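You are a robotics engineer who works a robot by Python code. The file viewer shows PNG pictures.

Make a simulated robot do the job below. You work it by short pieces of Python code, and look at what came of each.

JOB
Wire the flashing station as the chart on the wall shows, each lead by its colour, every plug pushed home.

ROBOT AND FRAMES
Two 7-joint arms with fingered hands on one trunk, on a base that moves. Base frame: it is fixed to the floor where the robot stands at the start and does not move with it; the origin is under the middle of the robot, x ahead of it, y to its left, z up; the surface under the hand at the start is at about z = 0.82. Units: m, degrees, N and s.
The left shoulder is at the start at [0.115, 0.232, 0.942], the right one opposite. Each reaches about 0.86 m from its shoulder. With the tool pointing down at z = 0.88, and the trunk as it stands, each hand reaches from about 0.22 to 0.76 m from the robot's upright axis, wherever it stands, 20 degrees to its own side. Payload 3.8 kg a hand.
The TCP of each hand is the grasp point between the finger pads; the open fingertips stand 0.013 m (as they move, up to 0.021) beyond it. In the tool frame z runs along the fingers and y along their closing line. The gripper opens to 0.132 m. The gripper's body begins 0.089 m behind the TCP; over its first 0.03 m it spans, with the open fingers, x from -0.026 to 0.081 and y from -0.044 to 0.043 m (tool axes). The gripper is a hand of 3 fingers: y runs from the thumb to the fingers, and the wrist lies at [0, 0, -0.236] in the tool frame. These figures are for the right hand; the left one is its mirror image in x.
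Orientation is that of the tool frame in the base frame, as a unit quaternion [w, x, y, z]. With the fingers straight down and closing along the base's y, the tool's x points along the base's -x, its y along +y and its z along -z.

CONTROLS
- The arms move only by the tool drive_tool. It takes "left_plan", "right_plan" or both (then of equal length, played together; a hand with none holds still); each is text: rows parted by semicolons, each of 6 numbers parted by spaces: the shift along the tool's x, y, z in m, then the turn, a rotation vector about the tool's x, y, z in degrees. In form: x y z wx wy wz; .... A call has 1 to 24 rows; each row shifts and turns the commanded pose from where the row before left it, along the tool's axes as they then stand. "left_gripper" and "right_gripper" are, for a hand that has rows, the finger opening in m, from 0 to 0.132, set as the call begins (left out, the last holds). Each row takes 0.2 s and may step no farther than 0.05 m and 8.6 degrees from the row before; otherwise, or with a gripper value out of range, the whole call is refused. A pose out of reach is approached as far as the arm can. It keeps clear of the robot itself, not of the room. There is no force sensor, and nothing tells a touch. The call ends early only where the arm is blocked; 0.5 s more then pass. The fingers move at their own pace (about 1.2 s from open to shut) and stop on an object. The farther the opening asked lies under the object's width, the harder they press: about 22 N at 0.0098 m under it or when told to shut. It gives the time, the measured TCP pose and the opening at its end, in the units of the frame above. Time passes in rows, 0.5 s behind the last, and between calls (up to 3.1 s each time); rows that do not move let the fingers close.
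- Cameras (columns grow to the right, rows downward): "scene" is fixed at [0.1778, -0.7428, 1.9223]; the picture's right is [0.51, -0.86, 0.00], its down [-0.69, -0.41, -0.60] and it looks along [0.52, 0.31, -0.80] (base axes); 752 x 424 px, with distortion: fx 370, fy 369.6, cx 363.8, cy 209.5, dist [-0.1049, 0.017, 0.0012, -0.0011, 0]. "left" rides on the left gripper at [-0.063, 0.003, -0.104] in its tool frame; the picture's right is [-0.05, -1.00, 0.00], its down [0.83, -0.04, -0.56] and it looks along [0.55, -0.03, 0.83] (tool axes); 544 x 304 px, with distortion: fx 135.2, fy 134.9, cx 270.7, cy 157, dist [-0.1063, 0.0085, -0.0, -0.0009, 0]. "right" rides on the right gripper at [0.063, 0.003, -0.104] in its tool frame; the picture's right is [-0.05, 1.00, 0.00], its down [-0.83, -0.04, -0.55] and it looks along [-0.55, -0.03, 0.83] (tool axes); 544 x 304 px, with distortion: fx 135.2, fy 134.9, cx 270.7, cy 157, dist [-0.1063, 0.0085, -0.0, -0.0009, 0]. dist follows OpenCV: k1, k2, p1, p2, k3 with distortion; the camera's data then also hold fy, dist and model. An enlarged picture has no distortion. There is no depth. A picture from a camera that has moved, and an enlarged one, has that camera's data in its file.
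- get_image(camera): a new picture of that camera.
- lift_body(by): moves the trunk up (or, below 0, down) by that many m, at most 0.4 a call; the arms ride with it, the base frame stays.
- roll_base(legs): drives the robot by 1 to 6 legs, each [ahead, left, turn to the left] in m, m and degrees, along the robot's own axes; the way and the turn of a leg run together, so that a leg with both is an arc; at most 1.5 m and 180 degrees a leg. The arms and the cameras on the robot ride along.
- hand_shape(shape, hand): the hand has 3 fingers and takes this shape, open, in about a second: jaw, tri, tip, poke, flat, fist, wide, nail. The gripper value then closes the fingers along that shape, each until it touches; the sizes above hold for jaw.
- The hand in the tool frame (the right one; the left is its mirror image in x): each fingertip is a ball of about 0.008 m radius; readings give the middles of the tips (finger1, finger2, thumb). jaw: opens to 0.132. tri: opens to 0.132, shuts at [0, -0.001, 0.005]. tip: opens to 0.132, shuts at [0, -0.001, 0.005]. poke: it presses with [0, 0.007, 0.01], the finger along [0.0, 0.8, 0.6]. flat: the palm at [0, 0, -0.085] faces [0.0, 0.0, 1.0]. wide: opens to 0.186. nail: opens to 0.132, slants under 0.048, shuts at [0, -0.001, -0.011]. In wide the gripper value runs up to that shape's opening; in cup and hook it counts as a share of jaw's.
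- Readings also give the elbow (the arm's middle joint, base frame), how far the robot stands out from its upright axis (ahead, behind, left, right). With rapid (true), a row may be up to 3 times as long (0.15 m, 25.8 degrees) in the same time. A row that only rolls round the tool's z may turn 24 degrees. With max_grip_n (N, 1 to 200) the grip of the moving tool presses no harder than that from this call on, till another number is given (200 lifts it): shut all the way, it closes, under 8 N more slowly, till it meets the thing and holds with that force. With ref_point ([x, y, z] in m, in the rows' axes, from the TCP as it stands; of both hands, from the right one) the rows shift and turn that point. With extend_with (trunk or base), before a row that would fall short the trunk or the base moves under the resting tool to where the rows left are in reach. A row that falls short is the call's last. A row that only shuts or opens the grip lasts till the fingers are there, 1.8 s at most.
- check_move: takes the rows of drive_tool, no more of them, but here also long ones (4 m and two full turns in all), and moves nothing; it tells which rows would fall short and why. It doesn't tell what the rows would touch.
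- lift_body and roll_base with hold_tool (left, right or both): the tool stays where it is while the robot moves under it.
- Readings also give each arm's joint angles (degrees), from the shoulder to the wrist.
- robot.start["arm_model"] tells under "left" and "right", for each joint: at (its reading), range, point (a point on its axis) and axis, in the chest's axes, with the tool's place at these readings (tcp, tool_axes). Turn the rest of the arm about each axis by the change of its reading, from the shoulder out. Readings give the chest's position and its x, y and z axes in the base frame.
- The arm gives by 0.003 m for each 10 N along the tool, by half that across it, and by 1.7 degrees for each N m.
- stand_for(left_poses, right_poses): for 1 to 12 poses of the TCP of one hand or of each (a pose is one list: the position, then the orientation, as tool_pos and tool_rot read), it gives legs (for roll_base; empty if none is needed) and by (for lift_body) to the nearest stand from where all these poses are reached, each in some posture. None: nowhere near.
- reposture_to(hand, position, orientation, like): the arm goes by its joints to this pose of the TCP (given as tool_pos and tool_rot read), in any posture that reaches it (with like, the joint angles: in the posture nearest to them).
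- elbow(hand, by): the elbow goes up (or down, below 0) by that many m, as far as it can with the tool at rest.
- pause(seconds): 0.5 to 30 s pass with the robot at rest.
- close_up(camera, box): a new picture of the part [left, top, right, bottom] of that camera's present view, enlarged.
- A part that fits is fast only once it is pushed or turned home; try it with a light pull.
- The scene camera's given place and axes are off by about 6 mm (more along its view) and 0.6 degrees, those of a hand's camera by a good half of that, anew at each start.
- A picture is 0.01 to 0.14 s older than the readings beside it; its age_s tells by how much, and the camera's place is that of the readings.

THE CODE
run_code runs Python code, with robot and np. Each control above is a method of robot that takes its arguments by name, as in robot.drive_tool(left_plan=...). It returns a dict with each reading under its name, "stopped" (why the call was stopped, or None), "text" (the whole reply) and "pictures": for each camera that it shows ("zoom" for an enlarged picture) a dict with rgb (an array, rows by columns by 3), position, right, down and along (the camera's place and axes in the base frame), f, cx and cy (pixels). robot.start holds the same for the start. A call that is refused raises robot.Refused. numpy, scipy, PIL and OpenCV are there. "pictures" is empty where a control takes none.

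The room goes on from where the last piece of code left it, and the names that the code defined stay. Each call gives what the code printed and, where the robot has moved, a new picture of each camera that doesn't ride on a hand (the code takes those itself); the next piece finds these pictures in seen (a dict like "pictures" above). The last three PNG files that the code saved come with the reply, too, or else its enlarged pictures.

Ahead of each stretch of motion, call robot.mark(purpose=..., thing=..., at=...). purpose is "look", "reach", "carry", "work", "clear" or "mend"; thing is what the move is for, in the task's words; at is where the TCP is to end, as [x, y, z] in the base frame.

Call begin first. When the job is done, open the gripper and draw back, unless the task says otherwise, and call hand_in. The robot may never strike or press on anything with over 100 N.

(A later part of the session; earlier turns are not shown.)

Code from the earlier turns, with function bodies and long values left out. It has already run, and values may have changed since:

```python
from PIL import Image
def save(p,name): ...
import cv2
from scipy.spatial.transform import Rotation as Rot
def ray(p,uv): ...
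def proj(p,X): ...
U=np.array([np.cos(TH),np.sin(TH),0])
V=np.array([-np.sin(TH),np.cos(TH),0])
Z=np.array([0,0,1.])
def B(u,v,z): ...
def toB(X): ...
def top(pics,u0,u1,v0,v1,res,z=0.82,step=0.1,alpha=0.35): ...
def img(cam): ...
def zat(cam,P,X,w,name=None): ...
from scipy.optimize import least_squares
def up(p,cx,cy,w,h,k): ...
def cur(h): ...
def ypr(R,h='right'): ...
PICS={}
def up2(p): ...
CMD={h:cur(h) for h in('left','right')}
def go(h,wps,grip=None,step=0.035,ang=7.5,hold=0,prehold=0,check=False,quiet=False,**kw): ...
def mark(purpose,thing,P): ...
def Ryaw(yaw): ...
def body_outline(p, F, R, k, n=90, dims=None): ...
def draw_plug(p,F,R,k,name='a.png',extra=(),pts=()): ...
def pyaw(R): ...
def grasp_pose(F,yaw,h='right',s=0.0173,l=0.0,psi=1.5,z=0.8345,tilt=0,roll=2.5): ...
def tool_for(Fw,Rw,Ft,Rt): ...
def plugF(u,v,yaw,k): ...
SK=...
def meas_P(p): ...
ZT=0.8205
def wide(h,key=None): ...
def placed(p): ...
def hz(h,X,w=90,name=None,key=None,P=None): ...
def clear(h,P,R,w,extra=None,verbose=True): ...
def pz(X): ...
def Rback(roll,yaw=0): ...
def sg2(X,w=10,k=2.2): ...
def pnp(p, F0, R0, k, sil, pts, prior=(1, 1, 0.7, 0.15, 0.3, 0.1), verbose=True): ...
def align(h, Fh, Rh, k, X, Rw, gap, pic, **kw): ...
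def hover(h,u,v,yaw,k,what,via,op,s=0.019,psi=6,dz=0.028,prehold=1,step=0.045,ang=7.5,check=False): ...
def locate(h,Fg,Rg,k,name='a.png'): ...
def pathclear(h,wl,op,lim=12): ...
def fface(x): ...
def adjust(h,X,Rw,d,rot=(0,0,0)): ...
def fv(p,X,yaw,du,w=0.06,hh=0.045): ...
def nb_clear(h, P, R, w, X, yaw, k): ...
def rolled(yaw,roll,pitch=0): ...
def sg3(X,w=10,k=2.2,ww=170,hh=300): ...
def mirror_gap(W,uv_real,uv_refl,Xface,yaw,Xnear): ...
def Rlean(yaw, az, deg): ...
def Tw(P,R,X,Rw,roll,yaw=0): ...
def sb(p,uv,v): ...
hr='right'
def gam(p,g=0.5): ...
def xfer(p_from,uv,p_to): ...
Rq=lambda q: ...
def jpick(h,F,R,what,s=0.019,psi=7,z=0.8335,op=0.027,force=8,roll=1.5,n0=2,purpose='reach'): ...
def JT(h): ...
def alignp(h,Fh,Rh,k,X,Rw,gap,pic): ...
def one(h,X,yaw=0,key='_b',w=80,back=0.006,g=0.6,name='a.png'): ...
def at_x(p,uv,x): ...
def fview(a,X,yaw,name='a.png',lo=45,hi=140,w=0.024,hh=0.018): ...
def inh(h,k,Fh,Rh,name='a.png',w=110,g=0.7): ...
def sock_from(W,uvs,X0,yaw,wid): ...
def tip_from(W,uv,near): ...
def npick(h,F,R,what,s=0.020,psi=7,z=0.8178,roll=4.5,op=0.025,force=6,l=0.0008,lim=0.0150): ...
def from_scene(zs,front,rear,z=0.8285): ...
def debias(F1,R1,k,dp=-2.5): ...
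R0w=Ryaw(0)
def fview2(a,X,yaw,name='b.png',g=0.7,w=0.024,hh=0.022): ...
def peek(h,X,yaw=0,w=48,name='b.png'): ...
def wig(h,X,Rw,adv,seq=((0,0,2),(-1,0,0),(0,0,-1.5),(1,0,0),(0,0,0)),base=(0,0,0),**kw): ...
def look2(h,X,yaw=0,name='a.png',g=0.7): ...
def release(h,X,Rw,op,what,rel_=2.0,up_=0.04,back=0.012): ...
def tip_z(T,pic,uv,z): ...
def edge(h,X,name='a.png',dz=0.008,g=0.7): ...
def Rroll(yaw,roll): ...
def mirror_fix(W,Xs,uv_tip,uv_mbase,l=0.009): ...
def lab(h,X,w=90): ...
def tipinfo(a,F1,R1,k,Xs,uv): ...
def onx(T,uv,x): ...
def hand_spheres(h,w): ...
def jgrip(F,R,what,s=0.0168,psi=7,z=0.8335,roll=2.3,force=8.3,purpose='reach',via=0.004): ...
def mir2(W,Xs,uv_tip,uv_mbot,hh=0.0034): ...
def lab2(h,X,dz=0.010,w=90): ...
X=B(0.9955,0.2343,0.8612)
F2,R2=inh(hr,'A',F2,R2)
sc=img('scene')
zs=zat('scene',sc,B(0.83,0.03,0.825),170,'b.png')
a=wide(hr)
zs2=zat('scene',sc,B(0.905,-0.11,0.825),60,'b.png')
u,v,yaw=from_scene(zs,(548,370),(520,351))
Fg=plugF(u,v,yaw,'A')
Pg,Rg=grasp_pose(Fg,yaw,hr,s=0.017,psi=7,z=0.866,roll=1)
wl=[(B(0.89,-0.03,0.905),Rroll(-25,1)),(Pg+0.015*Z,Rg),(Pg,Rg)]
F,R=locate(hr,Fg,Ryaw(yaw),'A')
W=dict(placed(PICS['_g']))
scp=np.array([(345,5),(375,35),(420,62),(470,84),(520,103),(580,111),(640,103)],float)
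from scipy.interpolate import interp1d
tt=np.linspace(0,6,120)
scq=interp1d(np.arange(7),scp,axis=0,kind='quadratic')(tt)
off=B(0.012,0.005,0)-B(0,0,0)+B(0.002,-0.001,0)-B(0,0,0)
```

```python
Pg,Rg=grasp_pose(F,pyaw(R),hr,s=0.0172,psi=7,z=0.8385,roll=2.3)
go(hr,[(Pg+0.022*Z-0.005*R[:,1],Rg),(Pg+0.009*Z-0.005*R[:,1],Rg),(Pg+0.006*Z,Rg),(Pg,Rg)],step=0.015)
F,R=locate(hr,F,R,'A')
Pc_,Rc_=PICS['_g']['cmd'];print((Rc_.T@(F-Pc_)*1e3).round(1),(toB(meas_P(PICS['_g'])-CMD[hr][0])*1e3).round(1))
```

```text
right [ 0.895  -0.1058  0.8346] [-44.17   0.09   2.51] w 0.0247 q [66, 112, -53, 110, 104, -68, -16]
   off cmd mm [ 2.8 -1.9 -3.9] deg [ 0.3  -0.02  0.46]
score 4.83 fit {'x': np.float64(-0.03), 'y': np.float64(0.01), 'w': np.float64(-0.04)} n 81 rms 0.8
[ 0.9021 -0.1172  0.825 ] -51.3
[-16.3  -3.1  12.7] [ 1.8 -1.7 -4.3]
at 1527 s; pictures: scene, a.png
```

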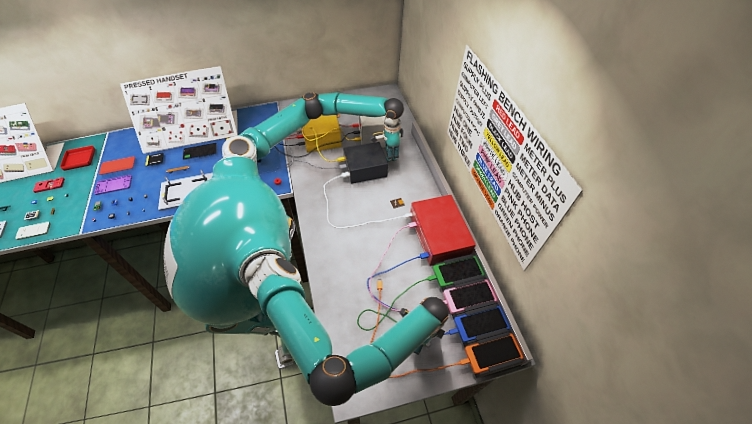

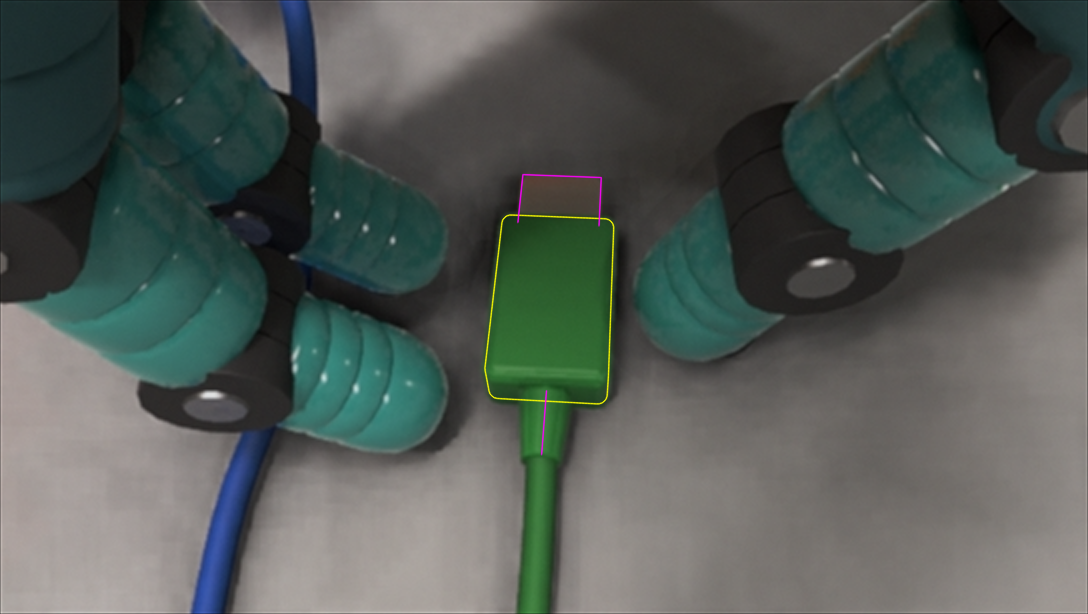

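```python
Pg=CMD[hr][0]-0.0006*R[:,0]-0.0009*R[:,1]-0.0028*Z;Rg=CMD[hr][1]
go(hr,[(Pg,Rg)],quiet=True)
go(hr,[],grip=0.0,hold=1,max_grip_n=8.3)
Rh0=cur(hr)[1].T@R
F1,R1=inh(hr,'A',np.array([-0.016,-0.003,0.0085]),Rh0)
```

```text
right [ 0.894  -0.1072  0.8348] [-44.33   0.25   2.19] w 0.0105 q [66, 112, -53, 110, 104, -68, -16]
   off cmd mm [ 2.9 -3.2 -0.9] deg [-0.04  0.09  0.3 ]
score 4.63 fit {'x': np.float64(-0.0), 'y': np.float64(-0.01), 'w': np.float64(-0.04)} n 53 rms 0.35
in hand [-15.3  -3.1   8.5] rpw [-2.2  0.2 -3.6] [[12.0, 13.4, 6.7], [-11.8, 11.6, 5.5], [0.1, -17.9, 5.2]]
at 1533 s; pictures: scene, a.png
```

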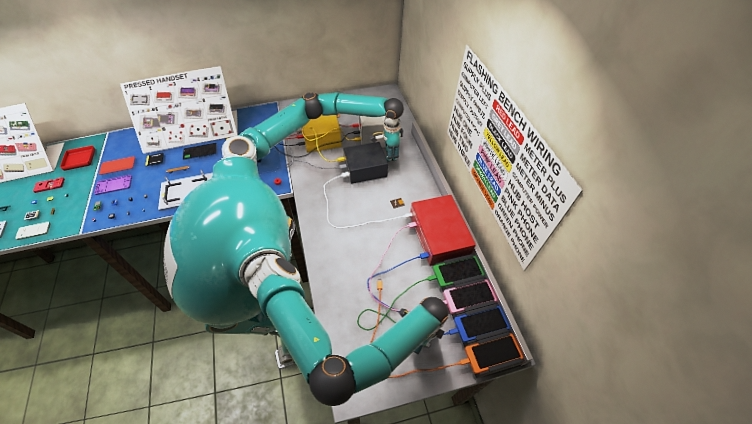

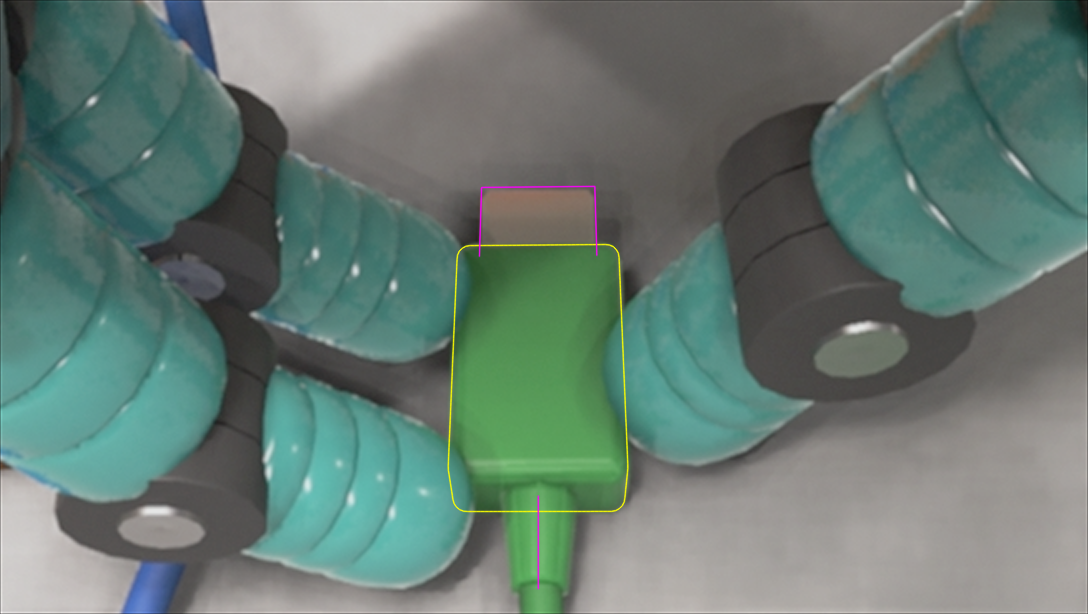

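```python
P0,R0=CMD[hr]
mark('carry','green lead, big plug to HUB TWO',X-0.036*U+0.009*Z)
wl=[(P0+0.006*Z,R0),(P0+0.014*Z-0.001*R[:,1],R0),(P0+0.03*Z-0.005*R[:,1],R0),(B(0.885,-0.095,0.885),Rroll(-40,2)),(B(0.885,-0.02,0.895),Rroll(-12,2)),(B(0.89,0.06,0.897),Rroll(15,2)),(B(0.90,0.13,0.895),Rroll(24,2))]
go(hr,wl,step=0.025,ang=6)
F2,R2=inh(hr,'A',F1,R1)
a=wide(hr);save(gam(a,0.8),'c.png')
```

```text
right [0.9012 0.1298 0.8935] [24.18 -0.    1.86] w 0.0115 q [90, 76, -48, 115, 95, -98, -44]
   off cmd mm [ 1.2 -0.2 -1.5] deg [-0.12 -0.05  0.18]
score 4.81 fit {'x': np.float64(-0.0), 'y': np.float64(0.0), 'w': np.float64(0.07)} n 54 rms 0.53
in hand [-16.1  -2.3   8.5] rpw [-2.2  0.2 -2.6] [[12.0, 13.4, 6.7], [-12.0, 13.3, 4.5], [0.7, -17.2, 4.5]]
at 1540 s; pictures: scene, a.png, c.png
```

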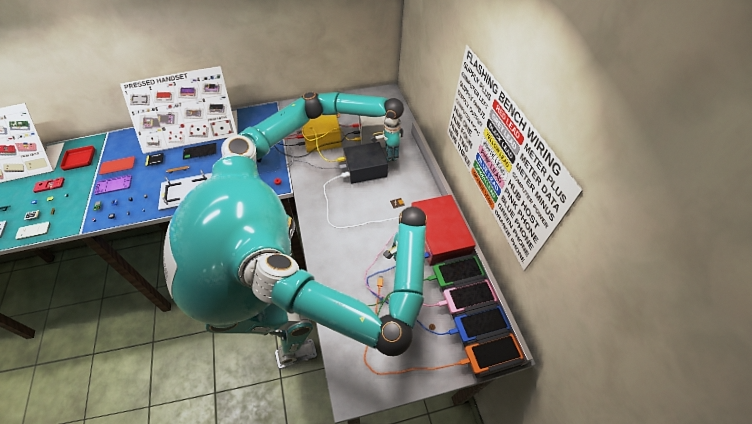

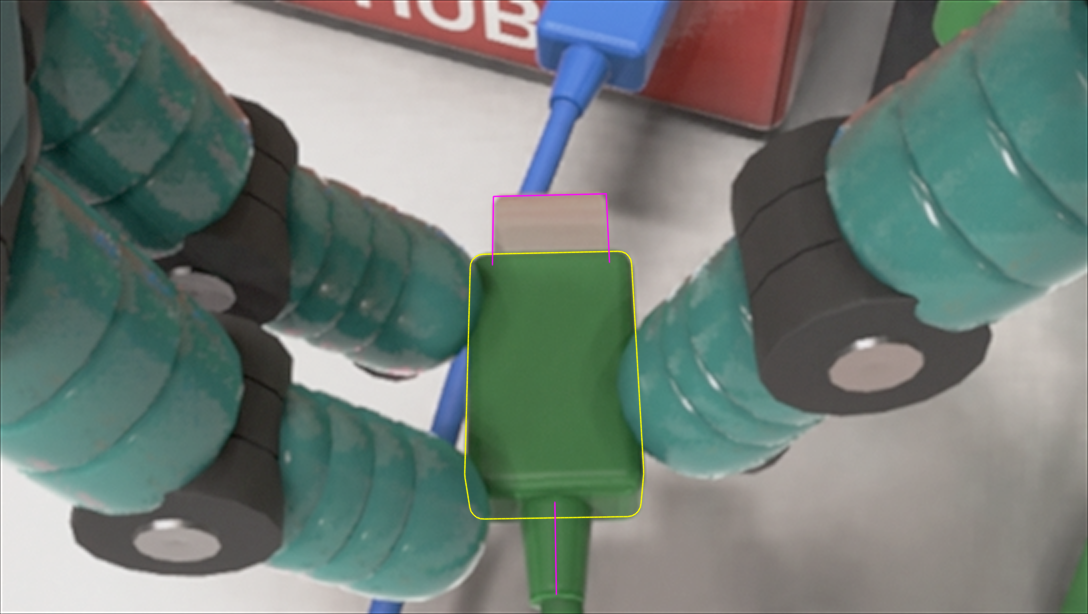

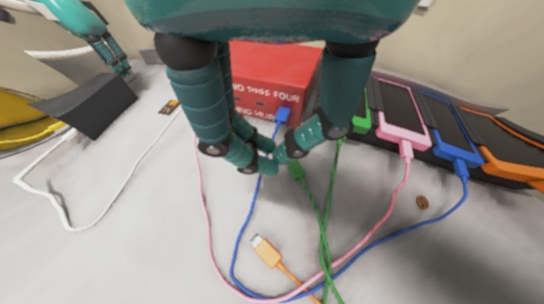

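```python
Pt,Rt=tool_for(X-(0.009+0.008)*U+0.0005*Z,R0w,F2,R2);print(toB(Pt))
wl=[(B(0.925,0.195,0.888),Rroll(15,2)),(Pt-0.008*U-0.004*V+0.006*Z,Rt),(Pt,Rt)]
go(hr,wl,step=0.02,ang=5)
F1,R1=inh(hr,'A',F2,R2,name='b.png')
a=hz(hr,X-0.014*U,120,'a.png','_z');W=placed(a)
w_=wide(hr);save(gam(w_,0.8),'c.png')
```

```text
[0.96233229 0.23549535 0.8702395 ]
right [0.9632 0.2347 0.8684] [2.91 0.4  2.13] w 0.0002 q [97, 54, -55, 95, 85, -99, -23]
   off cmd mm [ 0.9 -0.8 -1.8] deg [-0.05 -0.16  0.27]
score 2.7 fit {'x': np.float64(-0.03), 'y': np.float64(-0.02), 'w': np.float64(0.04)} n 20 rms 0.52
in hand [-18.7  -2.2   8.5] rpw [-2.2  0.1 -5.9] [[12.0, 2.8, 5.2], [-12.5, 2.0, 3.7], [0.1, -5.1, 3.5]]
at 1549 s; pictures: scene, b.png, a.png, c.png
```

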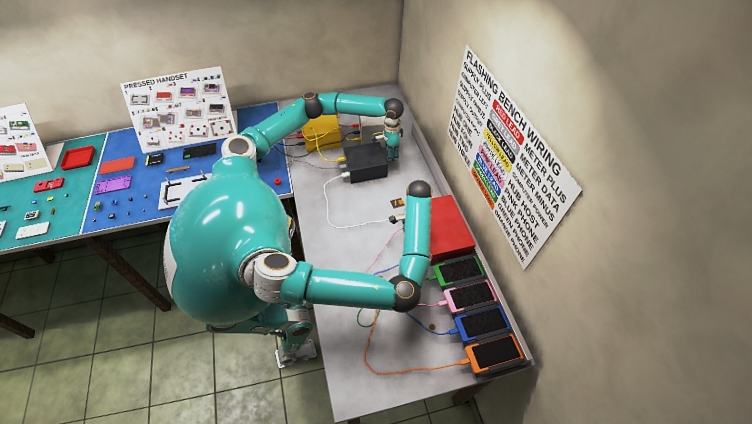

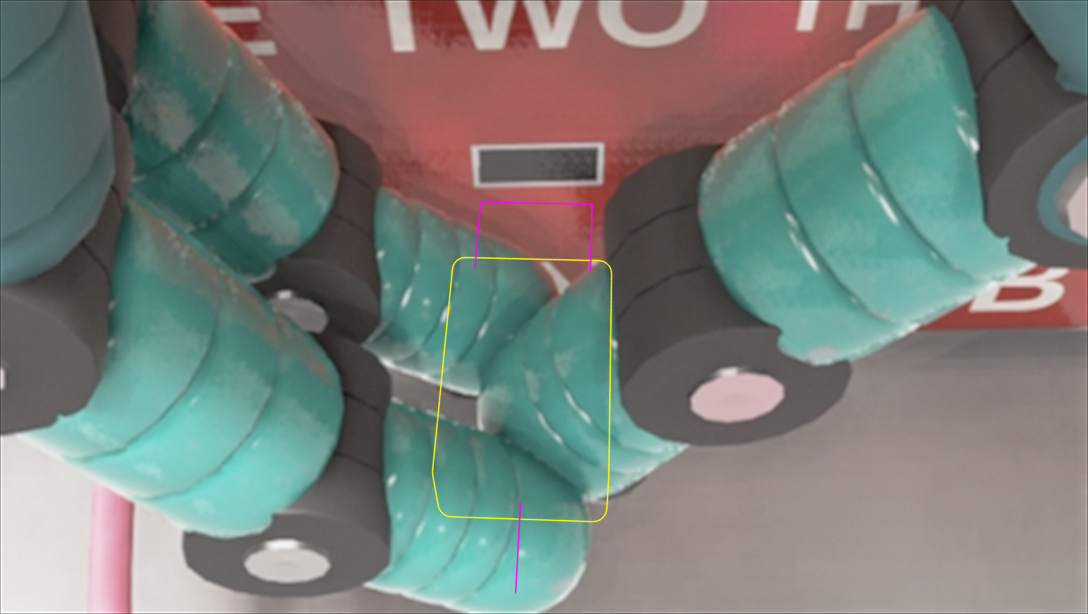

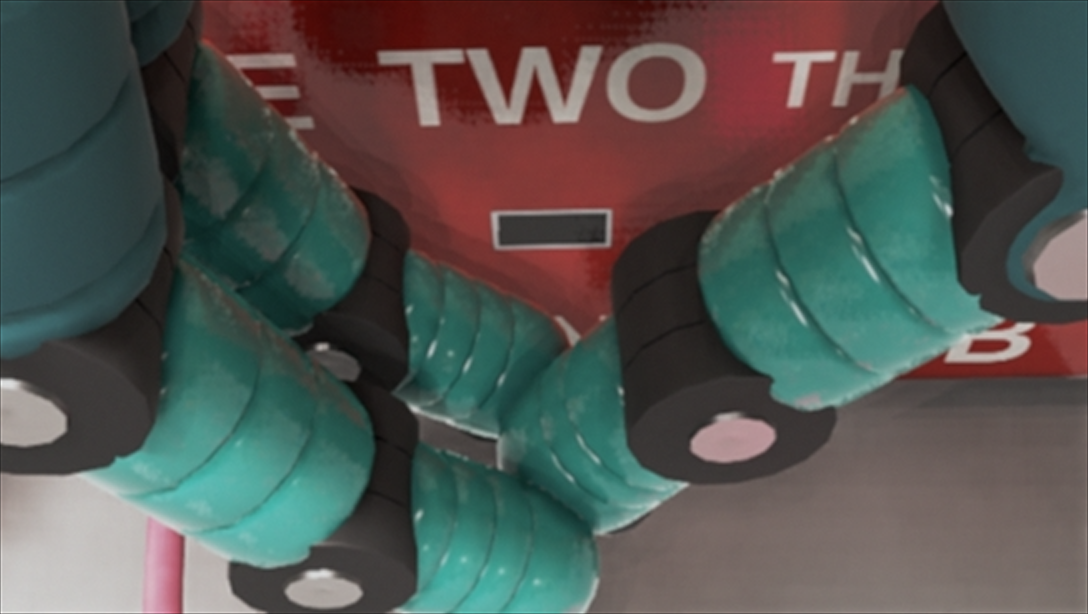

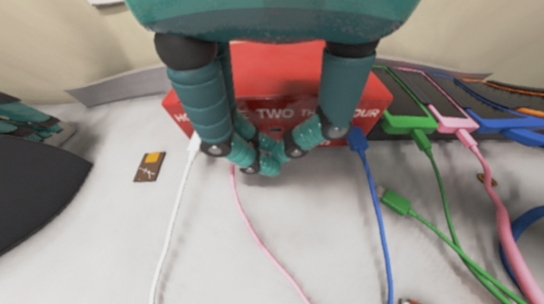

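```python
im=top([placed(w_)],0.80,1.02,-0.06,0.34,0.00035,z=0.8243,step=0.05);Image.fromarray(np.asarray(im)).save('a.png')
sc=img('scene');zs=zat('scene',sc,B(0.80,0.03,0.825),130,'b.png')
pl=wide('left');save(gam(pl,0.8),'c.png')
```

```text
at 1553 s; pictures: a.png, b.png, c.png
```

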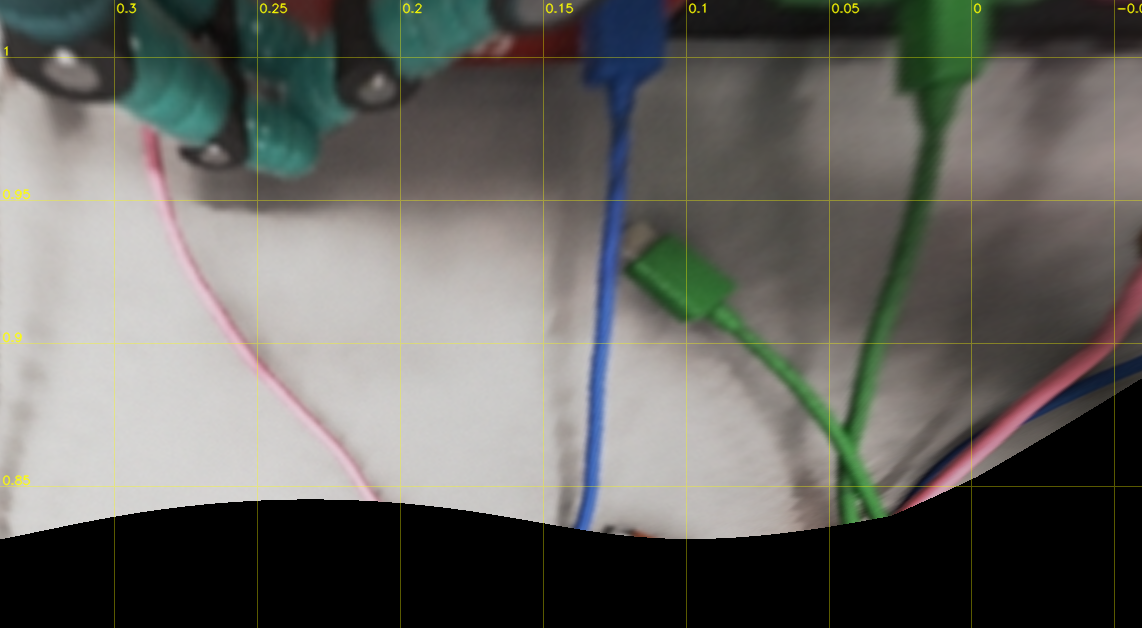

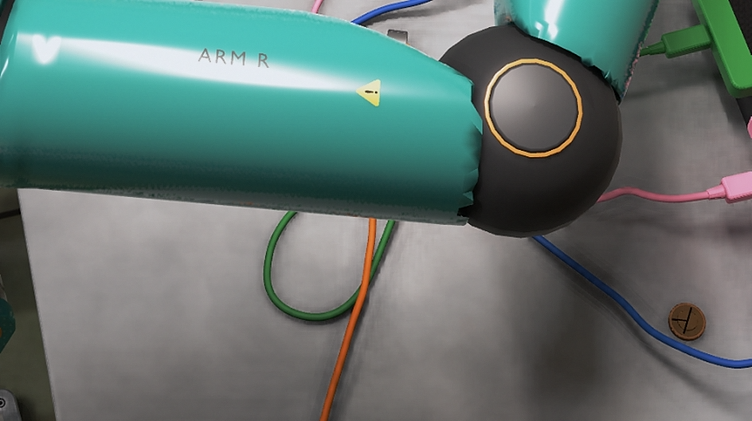

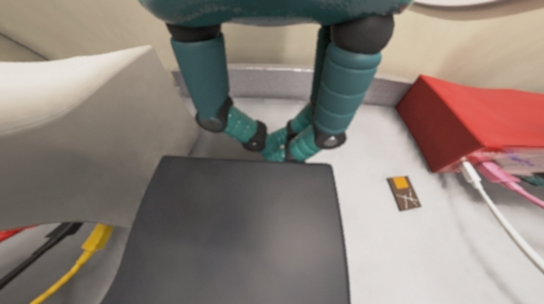

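```python
Pw=B(0.872,0.085,0.925)
mark('mend','green lead, big plug (see where its cord is caught)',Pw)
go(hr,[(CMD[hr][0]+0.025*Z-0.015*U,CMD[hr][1]),(Pw,Rroll(30,1))],step=0.04,grip=0.026)
w_=wide(hr)
a=hz(hr,B(0.82,0.03,0.825),300,'b.png','_w')
im=top([placed(w_)],0.70,1.0,-0.12,0.26,0.00033,z=0.8243,step=0.05);Image.fromarray(np.asarray(im)).save('a.png')
```

```text
right [0.8713 0.083  0.9246] [30.22  0.53  1.23] w 0.0255 q [87, 87, -42, 122, 102, -99, -52]
   off cmd mm [-0.7 -2.  -0.4] deg [ 0.46 -0.34  0.21]
at 1557 s; pictures: scene, b.png, a.png
```

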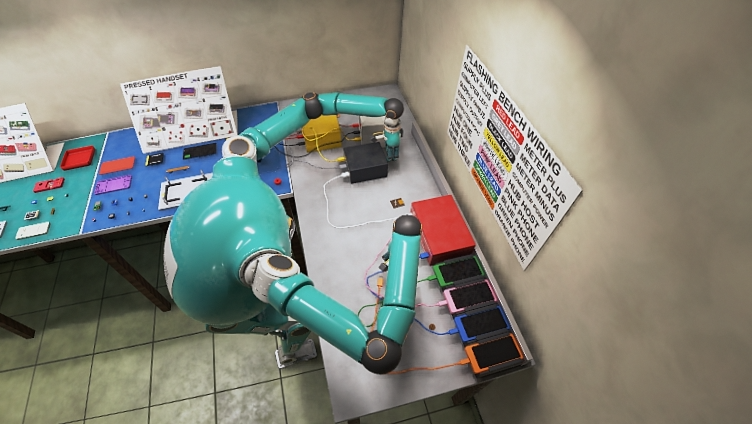

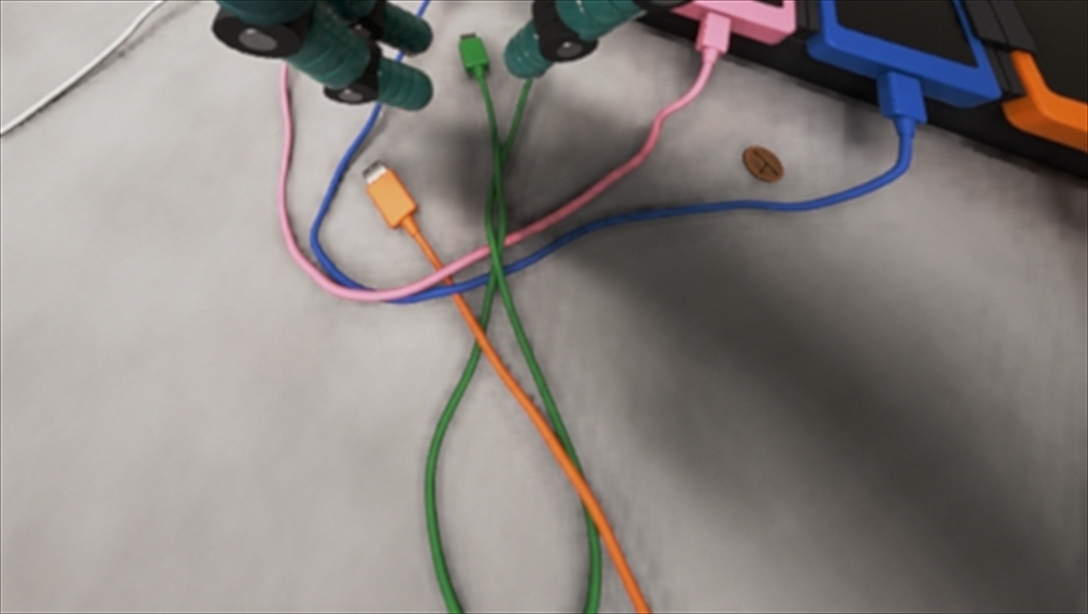

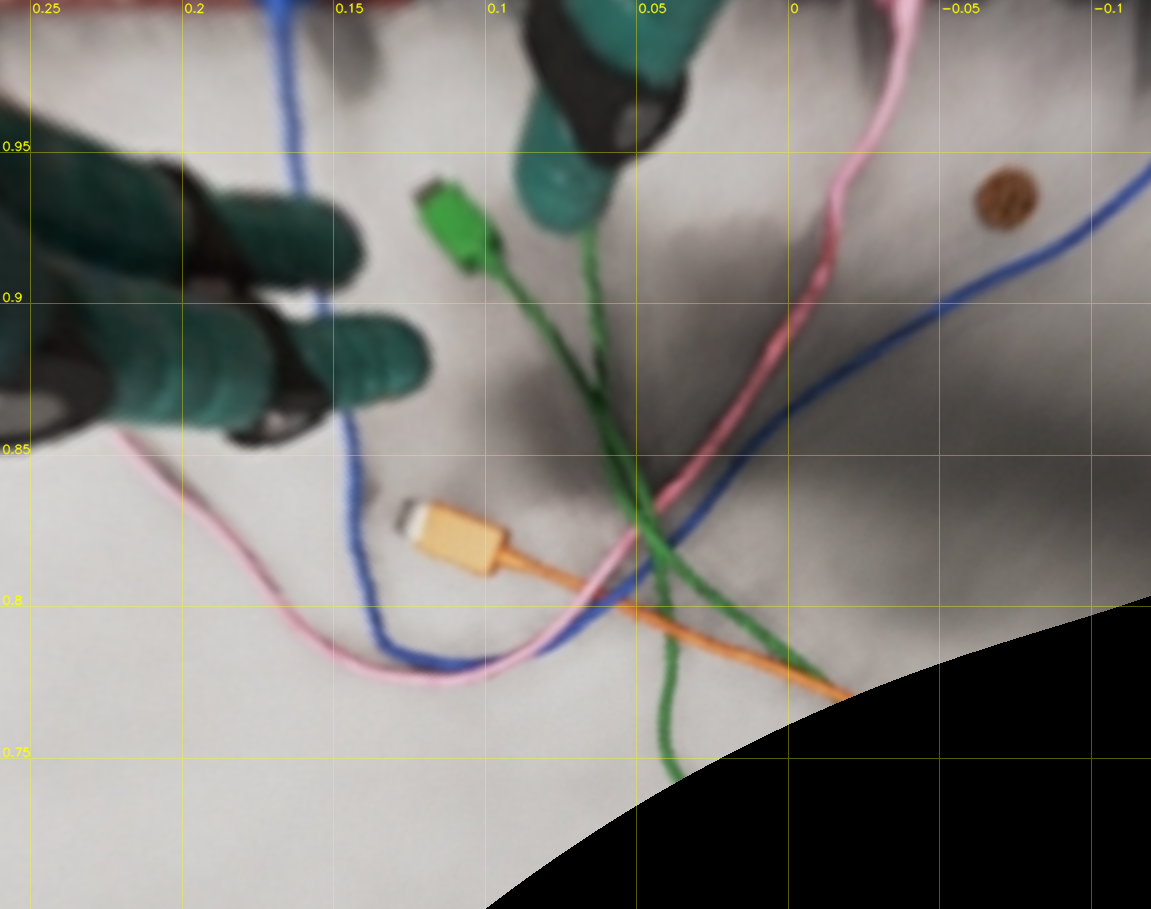

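```python
u,v,yaw=0.9245,0.107,40
Fg=plugF(u,v,yaw,'A');Pg,Rg=grasp_pose(Fg,yaw,hr,s=0.0165,psi=5,z=0.868,roll=1)
mark('mend','green lead, big plug (pick it up again)',Pg-0.033*Z)
go(hr,[(Pg+0.02*Z,Rg),(Pg,Rg)],grip=0.024,step=0.03)
F,R=locate(hr,Fg,Ryaw(yaw),'A')
```

```text
right [0.9237 0.1059 0.8657] [45.28  0.57  0.92] w 0.0238 q [86, 77, -48, 111, 91, -96, -72]
   off cmd mm [ 1.8  1.1 -2.3] deg [ 0.29 -0.4   0.27]
score 4.89 fit {'x': np.float64(0.03), 'y': np.float64(0.02), 'w': np.float64(0.0)} n 81 rms 0.63
[0.9321 0.116  0.825 ] 39.1
at 1560 s; pictures: scene, a.png
```

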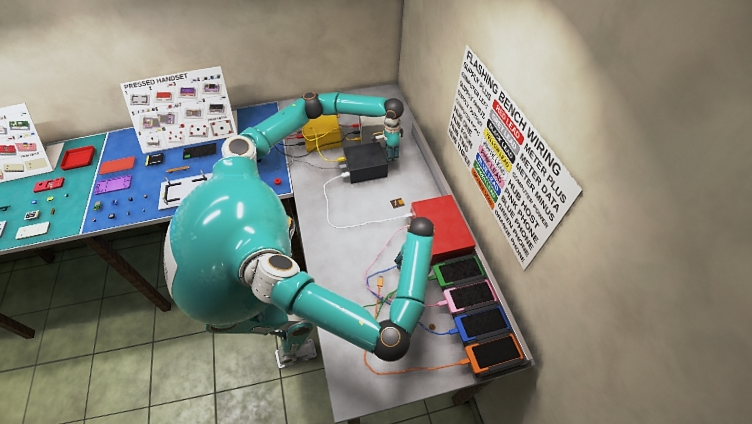

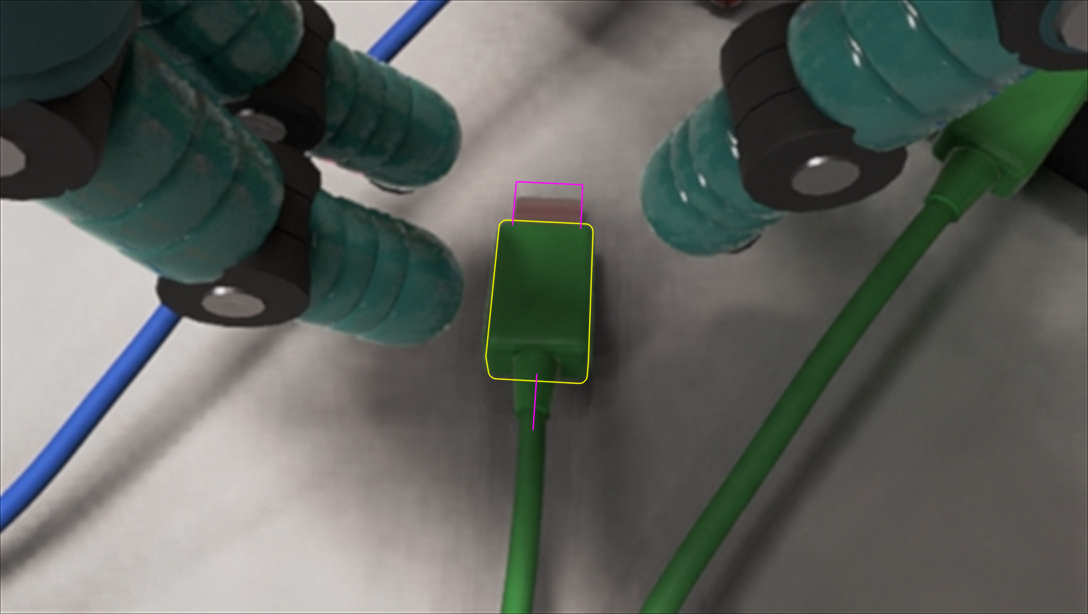

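```python
W=dict(placed(PICS['_g']));W['position']=W['position']-0.0012*Z
save(gam(up(PICS['_g'],270,150,110,150,3),0.6),'b.png') if False else None
Image.fromarray(cv2.resize(np.asarray(gam(PICS['_g'],0.55)['rgb'])[85:225,220:320],None,fx=7,fy=7,interpolation=cv2.INTER_CUBIC)).save('b.png')
```

```text
at 1560 s; pictures: b.png
```

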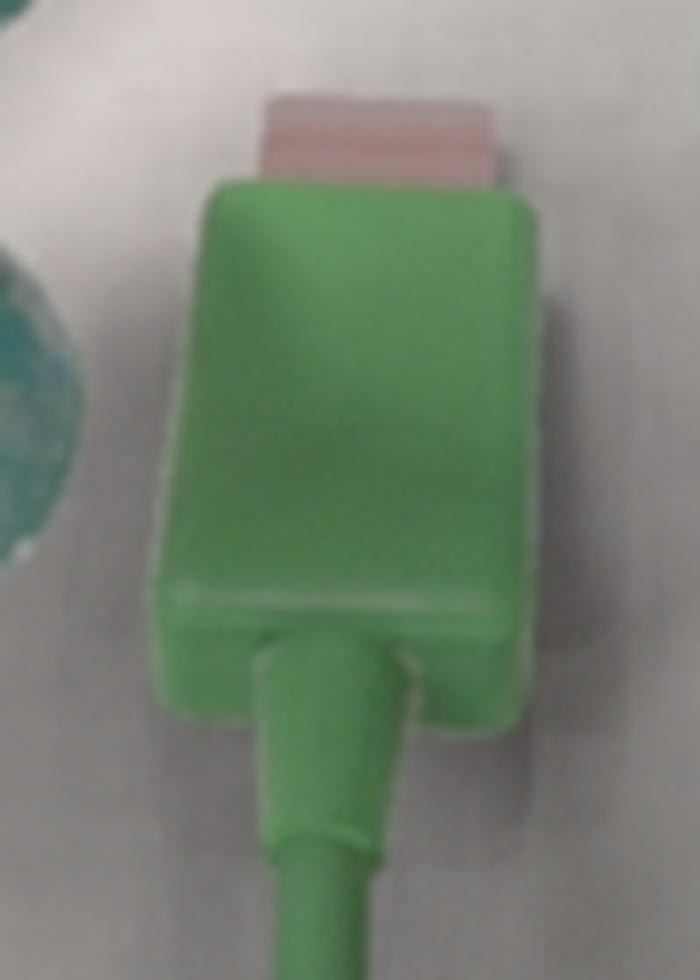

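```python
cv=lambda pts:np.array(pts,float)/7+np.array([220,85])-0.43
sil=cv([(260,181),(380,184),(490,190),(538,240),(535,400),(532,600),(200,230),(180,400),(152,590),(200,720),(240,722),(440,730),(480,731)])
def fit_on_table(W,F0,R0,sil,pts,k='A'):
    def ps(x):
        R=R0@Rot.from_rotvec([0,0,x[2]],degrees=True).as_matrix()@Rot.from_rotvec([x[4],x[3],0],degrees=True).as_matrix()
        F=F0+R0@np.array([x[0],x[1],0])*1e-3;F=F.copy()
        low=min((R@np.array(q))[2] for q in[(-0.0012,0.007,-0.0033),(-0.0012,-0.007,-0.0033)])-0.0012;low=min(low,(R@np.array([0.009,0,-0.0017]))[2]);F[2]=ZT-low
        return F,R
    def f(x):
        F,R=ps(x);Xo,N=body_outline(W,F,R,k,300);uv=proj(W,F+Xo@R.T);o=[]
        for s in sil:
            i=np.argmin(np.sum((uv-s)**2,1));o.append((uv[i]-s)@N[i])
        for q,s in pts:o+=list(proj(W,F+R@np.array(q)*1e-3)-s)
        return np.r_[o,x[4]*0.2]
    s=least_squares(f,[0,0,0,10,0],jac='3-point');print(s.x.round(1),np.sqrt(np.mean(s.fun**2)).round(2));return ps(s.x)
Fp,Rp_=fit_on_table(W,F,R,sil,[((9,5.6,1.8),cv((272,95))),((9,-5.6,1.8),cv((492,102))),((-35.2,0,0),cv((322,862)))])
print(toB(Fp).round(4),pyaw(Rp_));draw_plug(up2(gam(W,0.7)),Fp,Rp_,'A','a.png')
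```

```text
[-2.1 -0.2  0.3 15.7 -0.9] 0.5
[0.9305 0.1145 0.8247] 39.25706254300017
at 1560 s; pictures: a.png
```

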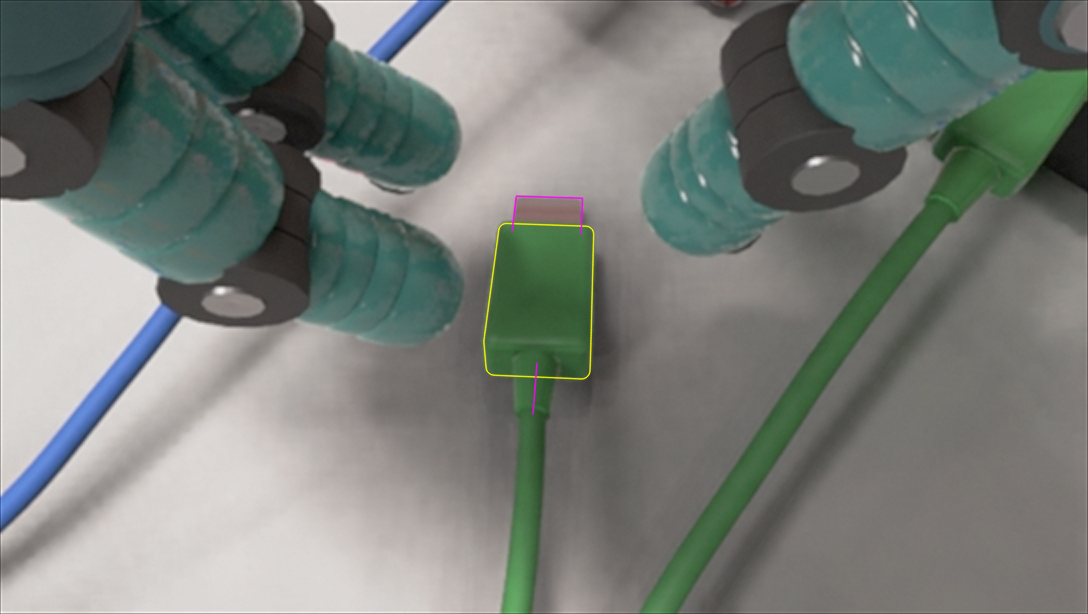

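```python
yw=pyaw(Rp_);Pg,Rg=grasp_pose(Fp,yw,hr,s=0.0170,psi=6,z=0.8352,roll=2.0)
go(hr,[(Pg+0.012*Z,Rg),(Pg+0.004*Z,Rg),(Pg,Rg)],step=0.015)
go(hr,[],grip=0.0,hold=1,max_grip_n=9)
Rh0=cur(hr)[1].T@Rp_;Fh0=CMD[hr][1].T@(Fp-CMD[hr][0]);Fh0[2]=0.009
F1,R1=inh(hr,'A',Fh0,Rh0)
```

```text
right [0.9203 0.1039 0.8342] [45.28  0.68  1.61] w 0.024 q [82, 76, -49, 112, 89, -92, -72]
   off cmd mm [ 3.   0.2 -1. ] deg [ 0.07 -0.61  0.  ]
right [0.9203 0.1037 0.8339] [45.28  0.57  1.61] w 0.0124 q [82, 76, -49, 112, 89, -92, -72]
   off cmd mm [ 2.9 -0.1 -1.3] deg [-0.01 -0.53  0.01]
score 4.17 fit {'x': np.float64(-0.02), 'y': np.float64(-0.01), 'w': np.float64(-0.44)} n 49 rms 0.56
in hand [-18.1  -3.8   9.3] rpw [ -2.5  16.1 -11.4] [[11.9, 11.8, 5.2], [-11.6, 11.7, 5.2], [0.2, -16.7, 3.3]]
at 1567 s; pictures: scene, a.png
```

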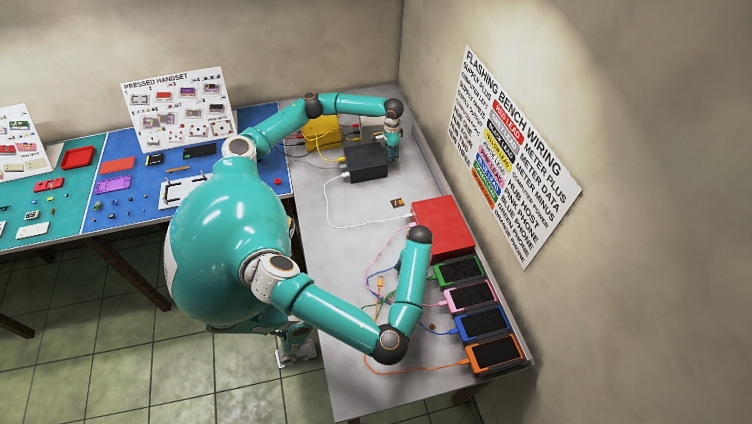

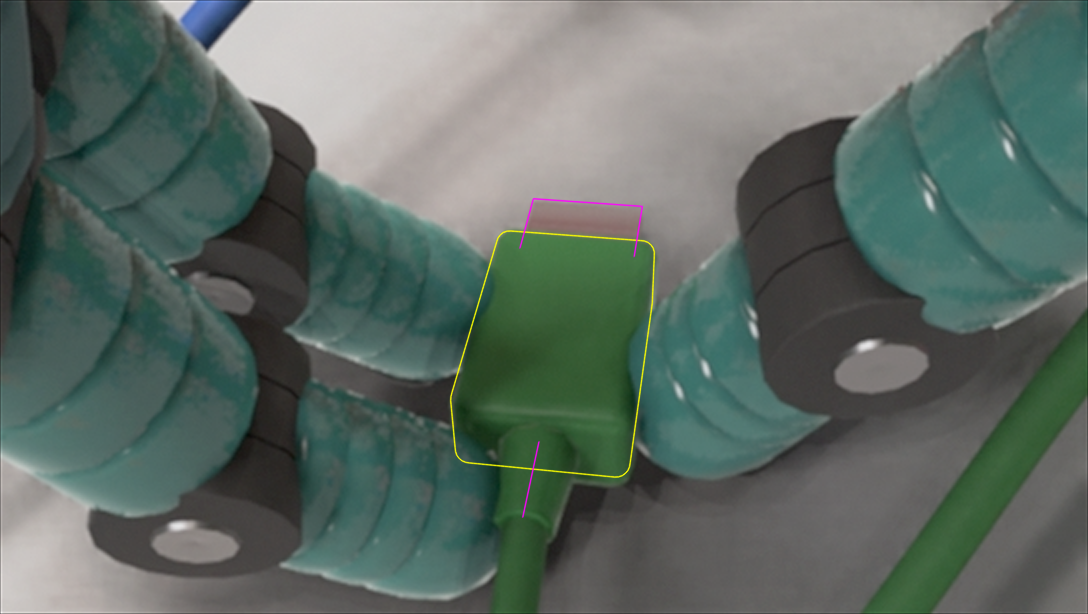

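```python
def Rp3(yaw,pitch=0): return Ryaw(yaw)@Rot.from_rotvec([0,pitch,0],degrees=True).as_matrix()
def carry_to(F1,R1,u,v,z,yaw,pitch): return tool_for(B(u,v,z),Rp3(yaw,pitch),F1,R1)
P0,R0=CMD[hr]
wl=[(P0+0.006*Z,R0),(P0+0.016*Z-0.002*U,R0),carry_to(F1,R1,0.922,0.118,0.862,40,6),carry_to(F1,R1,0.912,0.155,0.872,50,-3)]
wl2=[carry_to(F1,R1,0.925,0.21,0.875,57,-5),carry_to(F1,R1,0.945,0.275,0.882,60,-5)]
pathclear(hr,wl+wl2,0.0124,lim=8);go(hr,wl+wl2,check=True,step=0.03,ang=6)
Ph,Rh_=tool_for(X,R0w,F1,R1);print(toB(Ph),ypr(Rh_,hr));clear(hr,Ph,Rh_,0.0124);print(nb_clear(hr,Ph,Rh_,0.0124,SK['h1'],0,'A'))
go(hr,[wl[0],wl[2],wl2[-1],(Ph-0.02*U,Rh_),(Ph,Rh_)],check=True,step=0.05,ang=8.5)
```

```text
12 every row is in reach
right fingertips at the last pose, as now bent (base frame): [[0.825, -0.481, 0.874], [0.845, -0.471, 0.883], [0.847, -0.501, 0.879]]
[0.97516717 0.23392785 0.86514832] [11.56229666 16.26274243  0.86064161]
{'hub': (np.float64(3.8), [-12.0, 14.0, 4.0])}
5.5
16 every row is in reach
right fingertips at the last pose, as now bent (base frame): [[0.849, -0.517, 0.856], [0.868, -0.53, 0.863], [0.843, -0.545, 0.86]]
at 1570 s; pictures: scene
```

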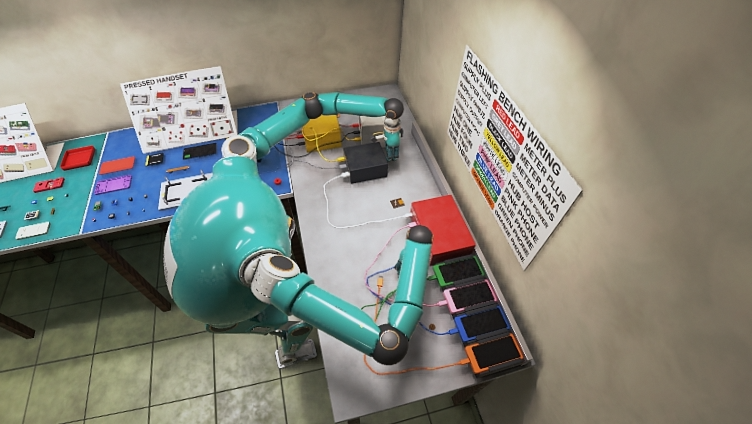

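```python
mark('carry','green lead, big plug to HUB TWO',Ph-0.017*U)
go(hr,wl,step=0.02,ang=5)
F2,R2=inh(hr,'A',F1,R1)
```

```text
right [0.8998 0.138  0.8715] [61.67 19.72  0.34] w 0.0123 q [74, 87, -39, 125, 92, -74, -85]
   off cmd mm [ 0.7 -1.1 -3.4] deg [ 0.49 -0.17  0.08]
score 4.78 fit {'x': np.float64(0.0), 'y': np.float64(0.01), 'w': np.float64(0.04)} n 41 rms 0.6
in hand [-18.2  -4.    9.4] rpw [ -2.5  16.1 -11.2] [[12.2, 11.0, 4.9], [-11.6, 11.7, 5.2], [0.0, -14.7, 4.9]]
at 1574 s; pictures: scene, a.png
```

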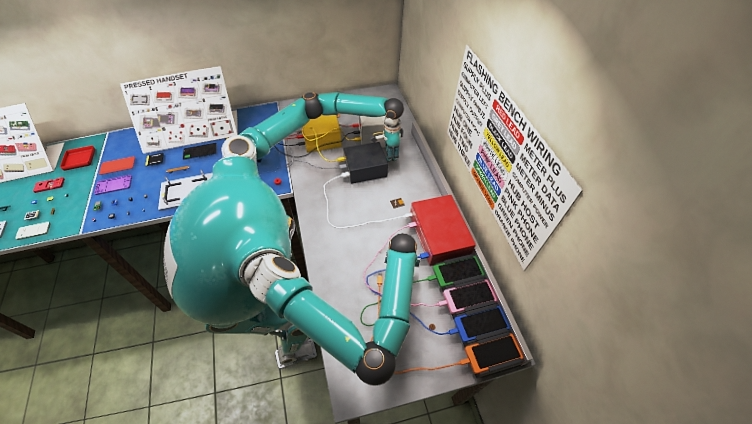

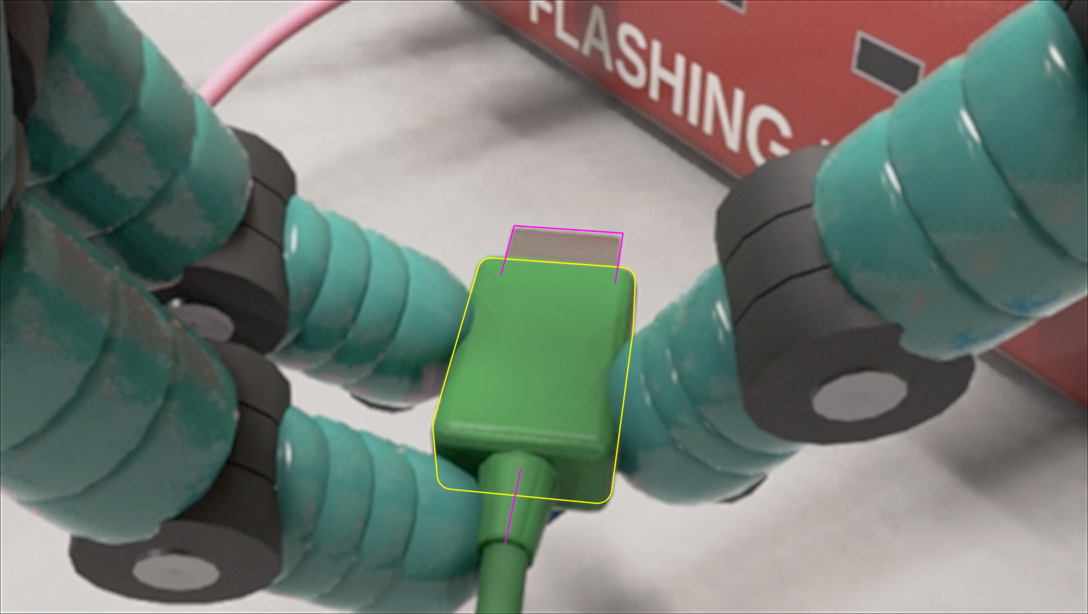

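```python
go(hr,wl2[:1],step=0.015,ang=5)
F2,R2=inh(hr,'A',F2,R2)
w_=wide(hr);save(gam(w_,0.8),'c.png')
sc=img('scene');zs=zat('scene',sc,B(0.82,0.05,0.825),150,'b.png')
```

```text
right [0.9156 0.1913 0.8741] [68.93 21.36 -0.31] w 0.0123 q [81, 76, -43, 120, 89, -77, -88]
   off cmd mm [ 1.5 -1.2 -3.1] deg [ 0.13 -0.23  0.34]
score 4.8 fit {'x': np.float64(0.01), 'y': np.float64(-0.01), 'w': np.float64(-0.03)} n 42 rms 0.62
in hand [-18.2  -4.    9.3] rpw [ -2.5  16.1 -11.2] [[12.2, 11.0, 4.9], [-11.6, 11.7, 5.2], [0.0, -14.7, 4.9]]
at 1581 s; pictures: scene, a.png, c.png, b.png
```

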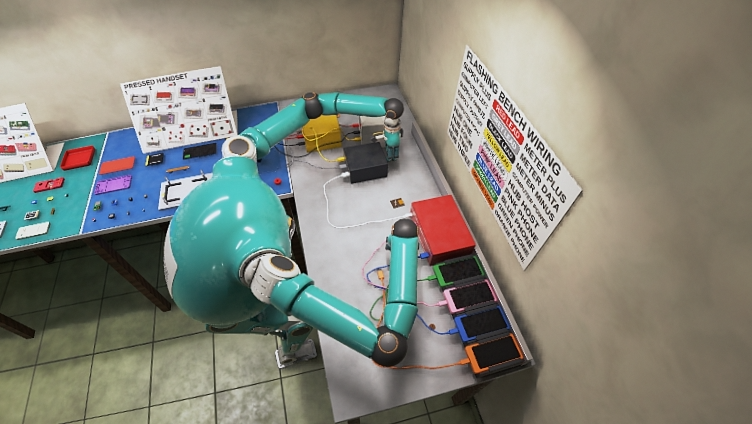

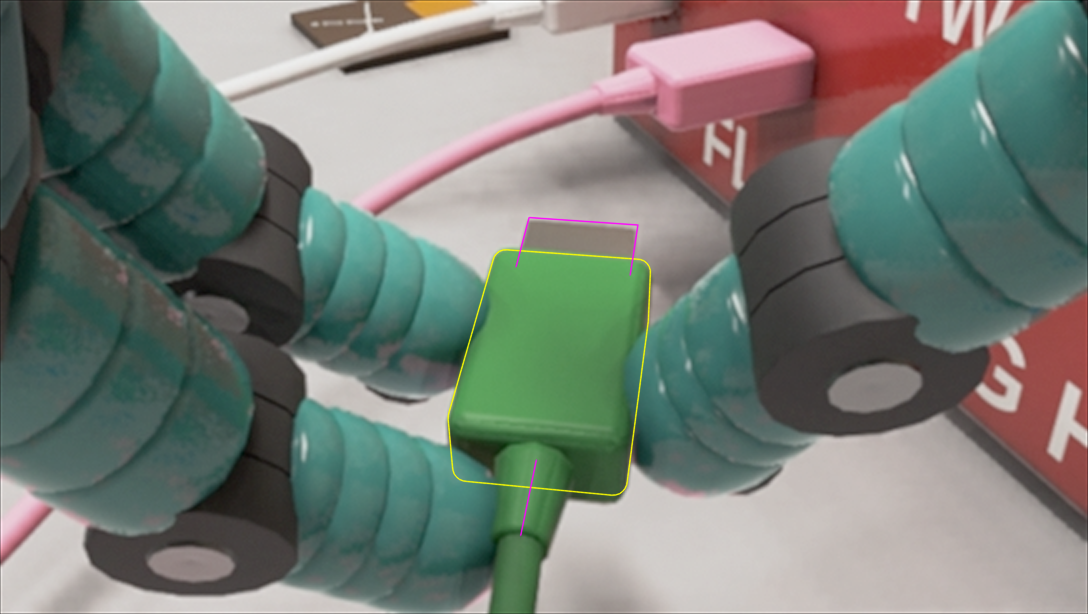

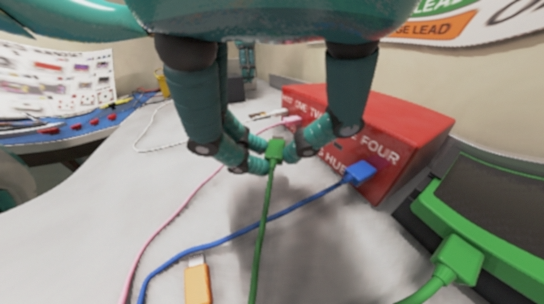

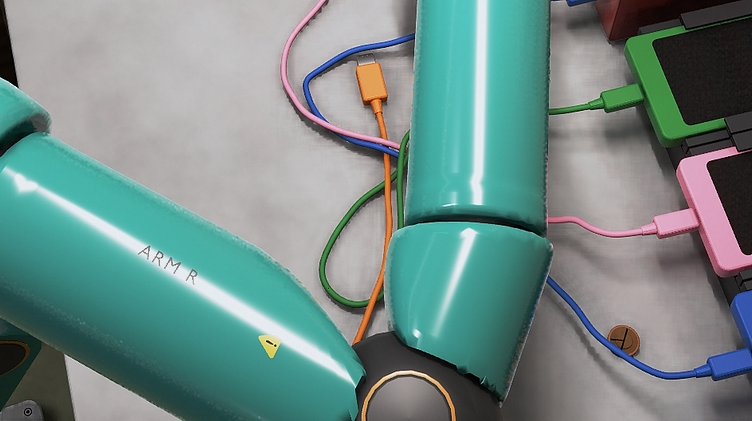

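```python
Pt,Rt=carry_to(F2,R2,0.9955-0.009-0.010,0.2343,0.8618,0,-1.5)
wl=[carry_to(F2,R2,0.950,0.238,0.876,50,-5),carry_to(F2,R2,0.966,0.240,0.872,28,-3),carry_to(F2,R2,0.972,0.236,0.866,8,-2),(Pt,Rt)]
pathclear(hr,wl,0.0124,lim=6)
for P_,R_ in wl:print(nb_clear(hr,P_,R_,0.0124,SK['h1'],0,'A'),end=' ')
go(hr,wl,step=0.015,ang=5.5)
F1,R1=inh(hr,'A',F2,R2,name='b.png')
a=hz(hr,X-0.014*U,120,'a.png','_z');W=placed(a)
w_=wide(hr);save(gam(w_,0.8),'c.png')
```

```text
42.2 22.0 13.1 7.7 right [0.9563 0.2339 0.8636] [11.48 18.15  0.87] w 0.0123 q [91, 59, -51, 114, 69, -95, -21]
   off cmd mm [ 0.4 -0.3 -1.6] deg [ 0.38 -0.35  0.1 ]
score 4.8 fit {'x': np.float64(0.0), 'y': np.float64(-0.01), 'w': np.float64(-0.05)} n 41 rms 0.6
in hand [-18.2  -3.9   9.4] rpw [ -2.4  16.1 -10.9] [[12.4, 10.9, 4.2], [-11.6, 11.7, 5.2], [0.0, -14.7, 4.9]]
at 1592 s; pictures: scene, b.png, a.png, c.png
```

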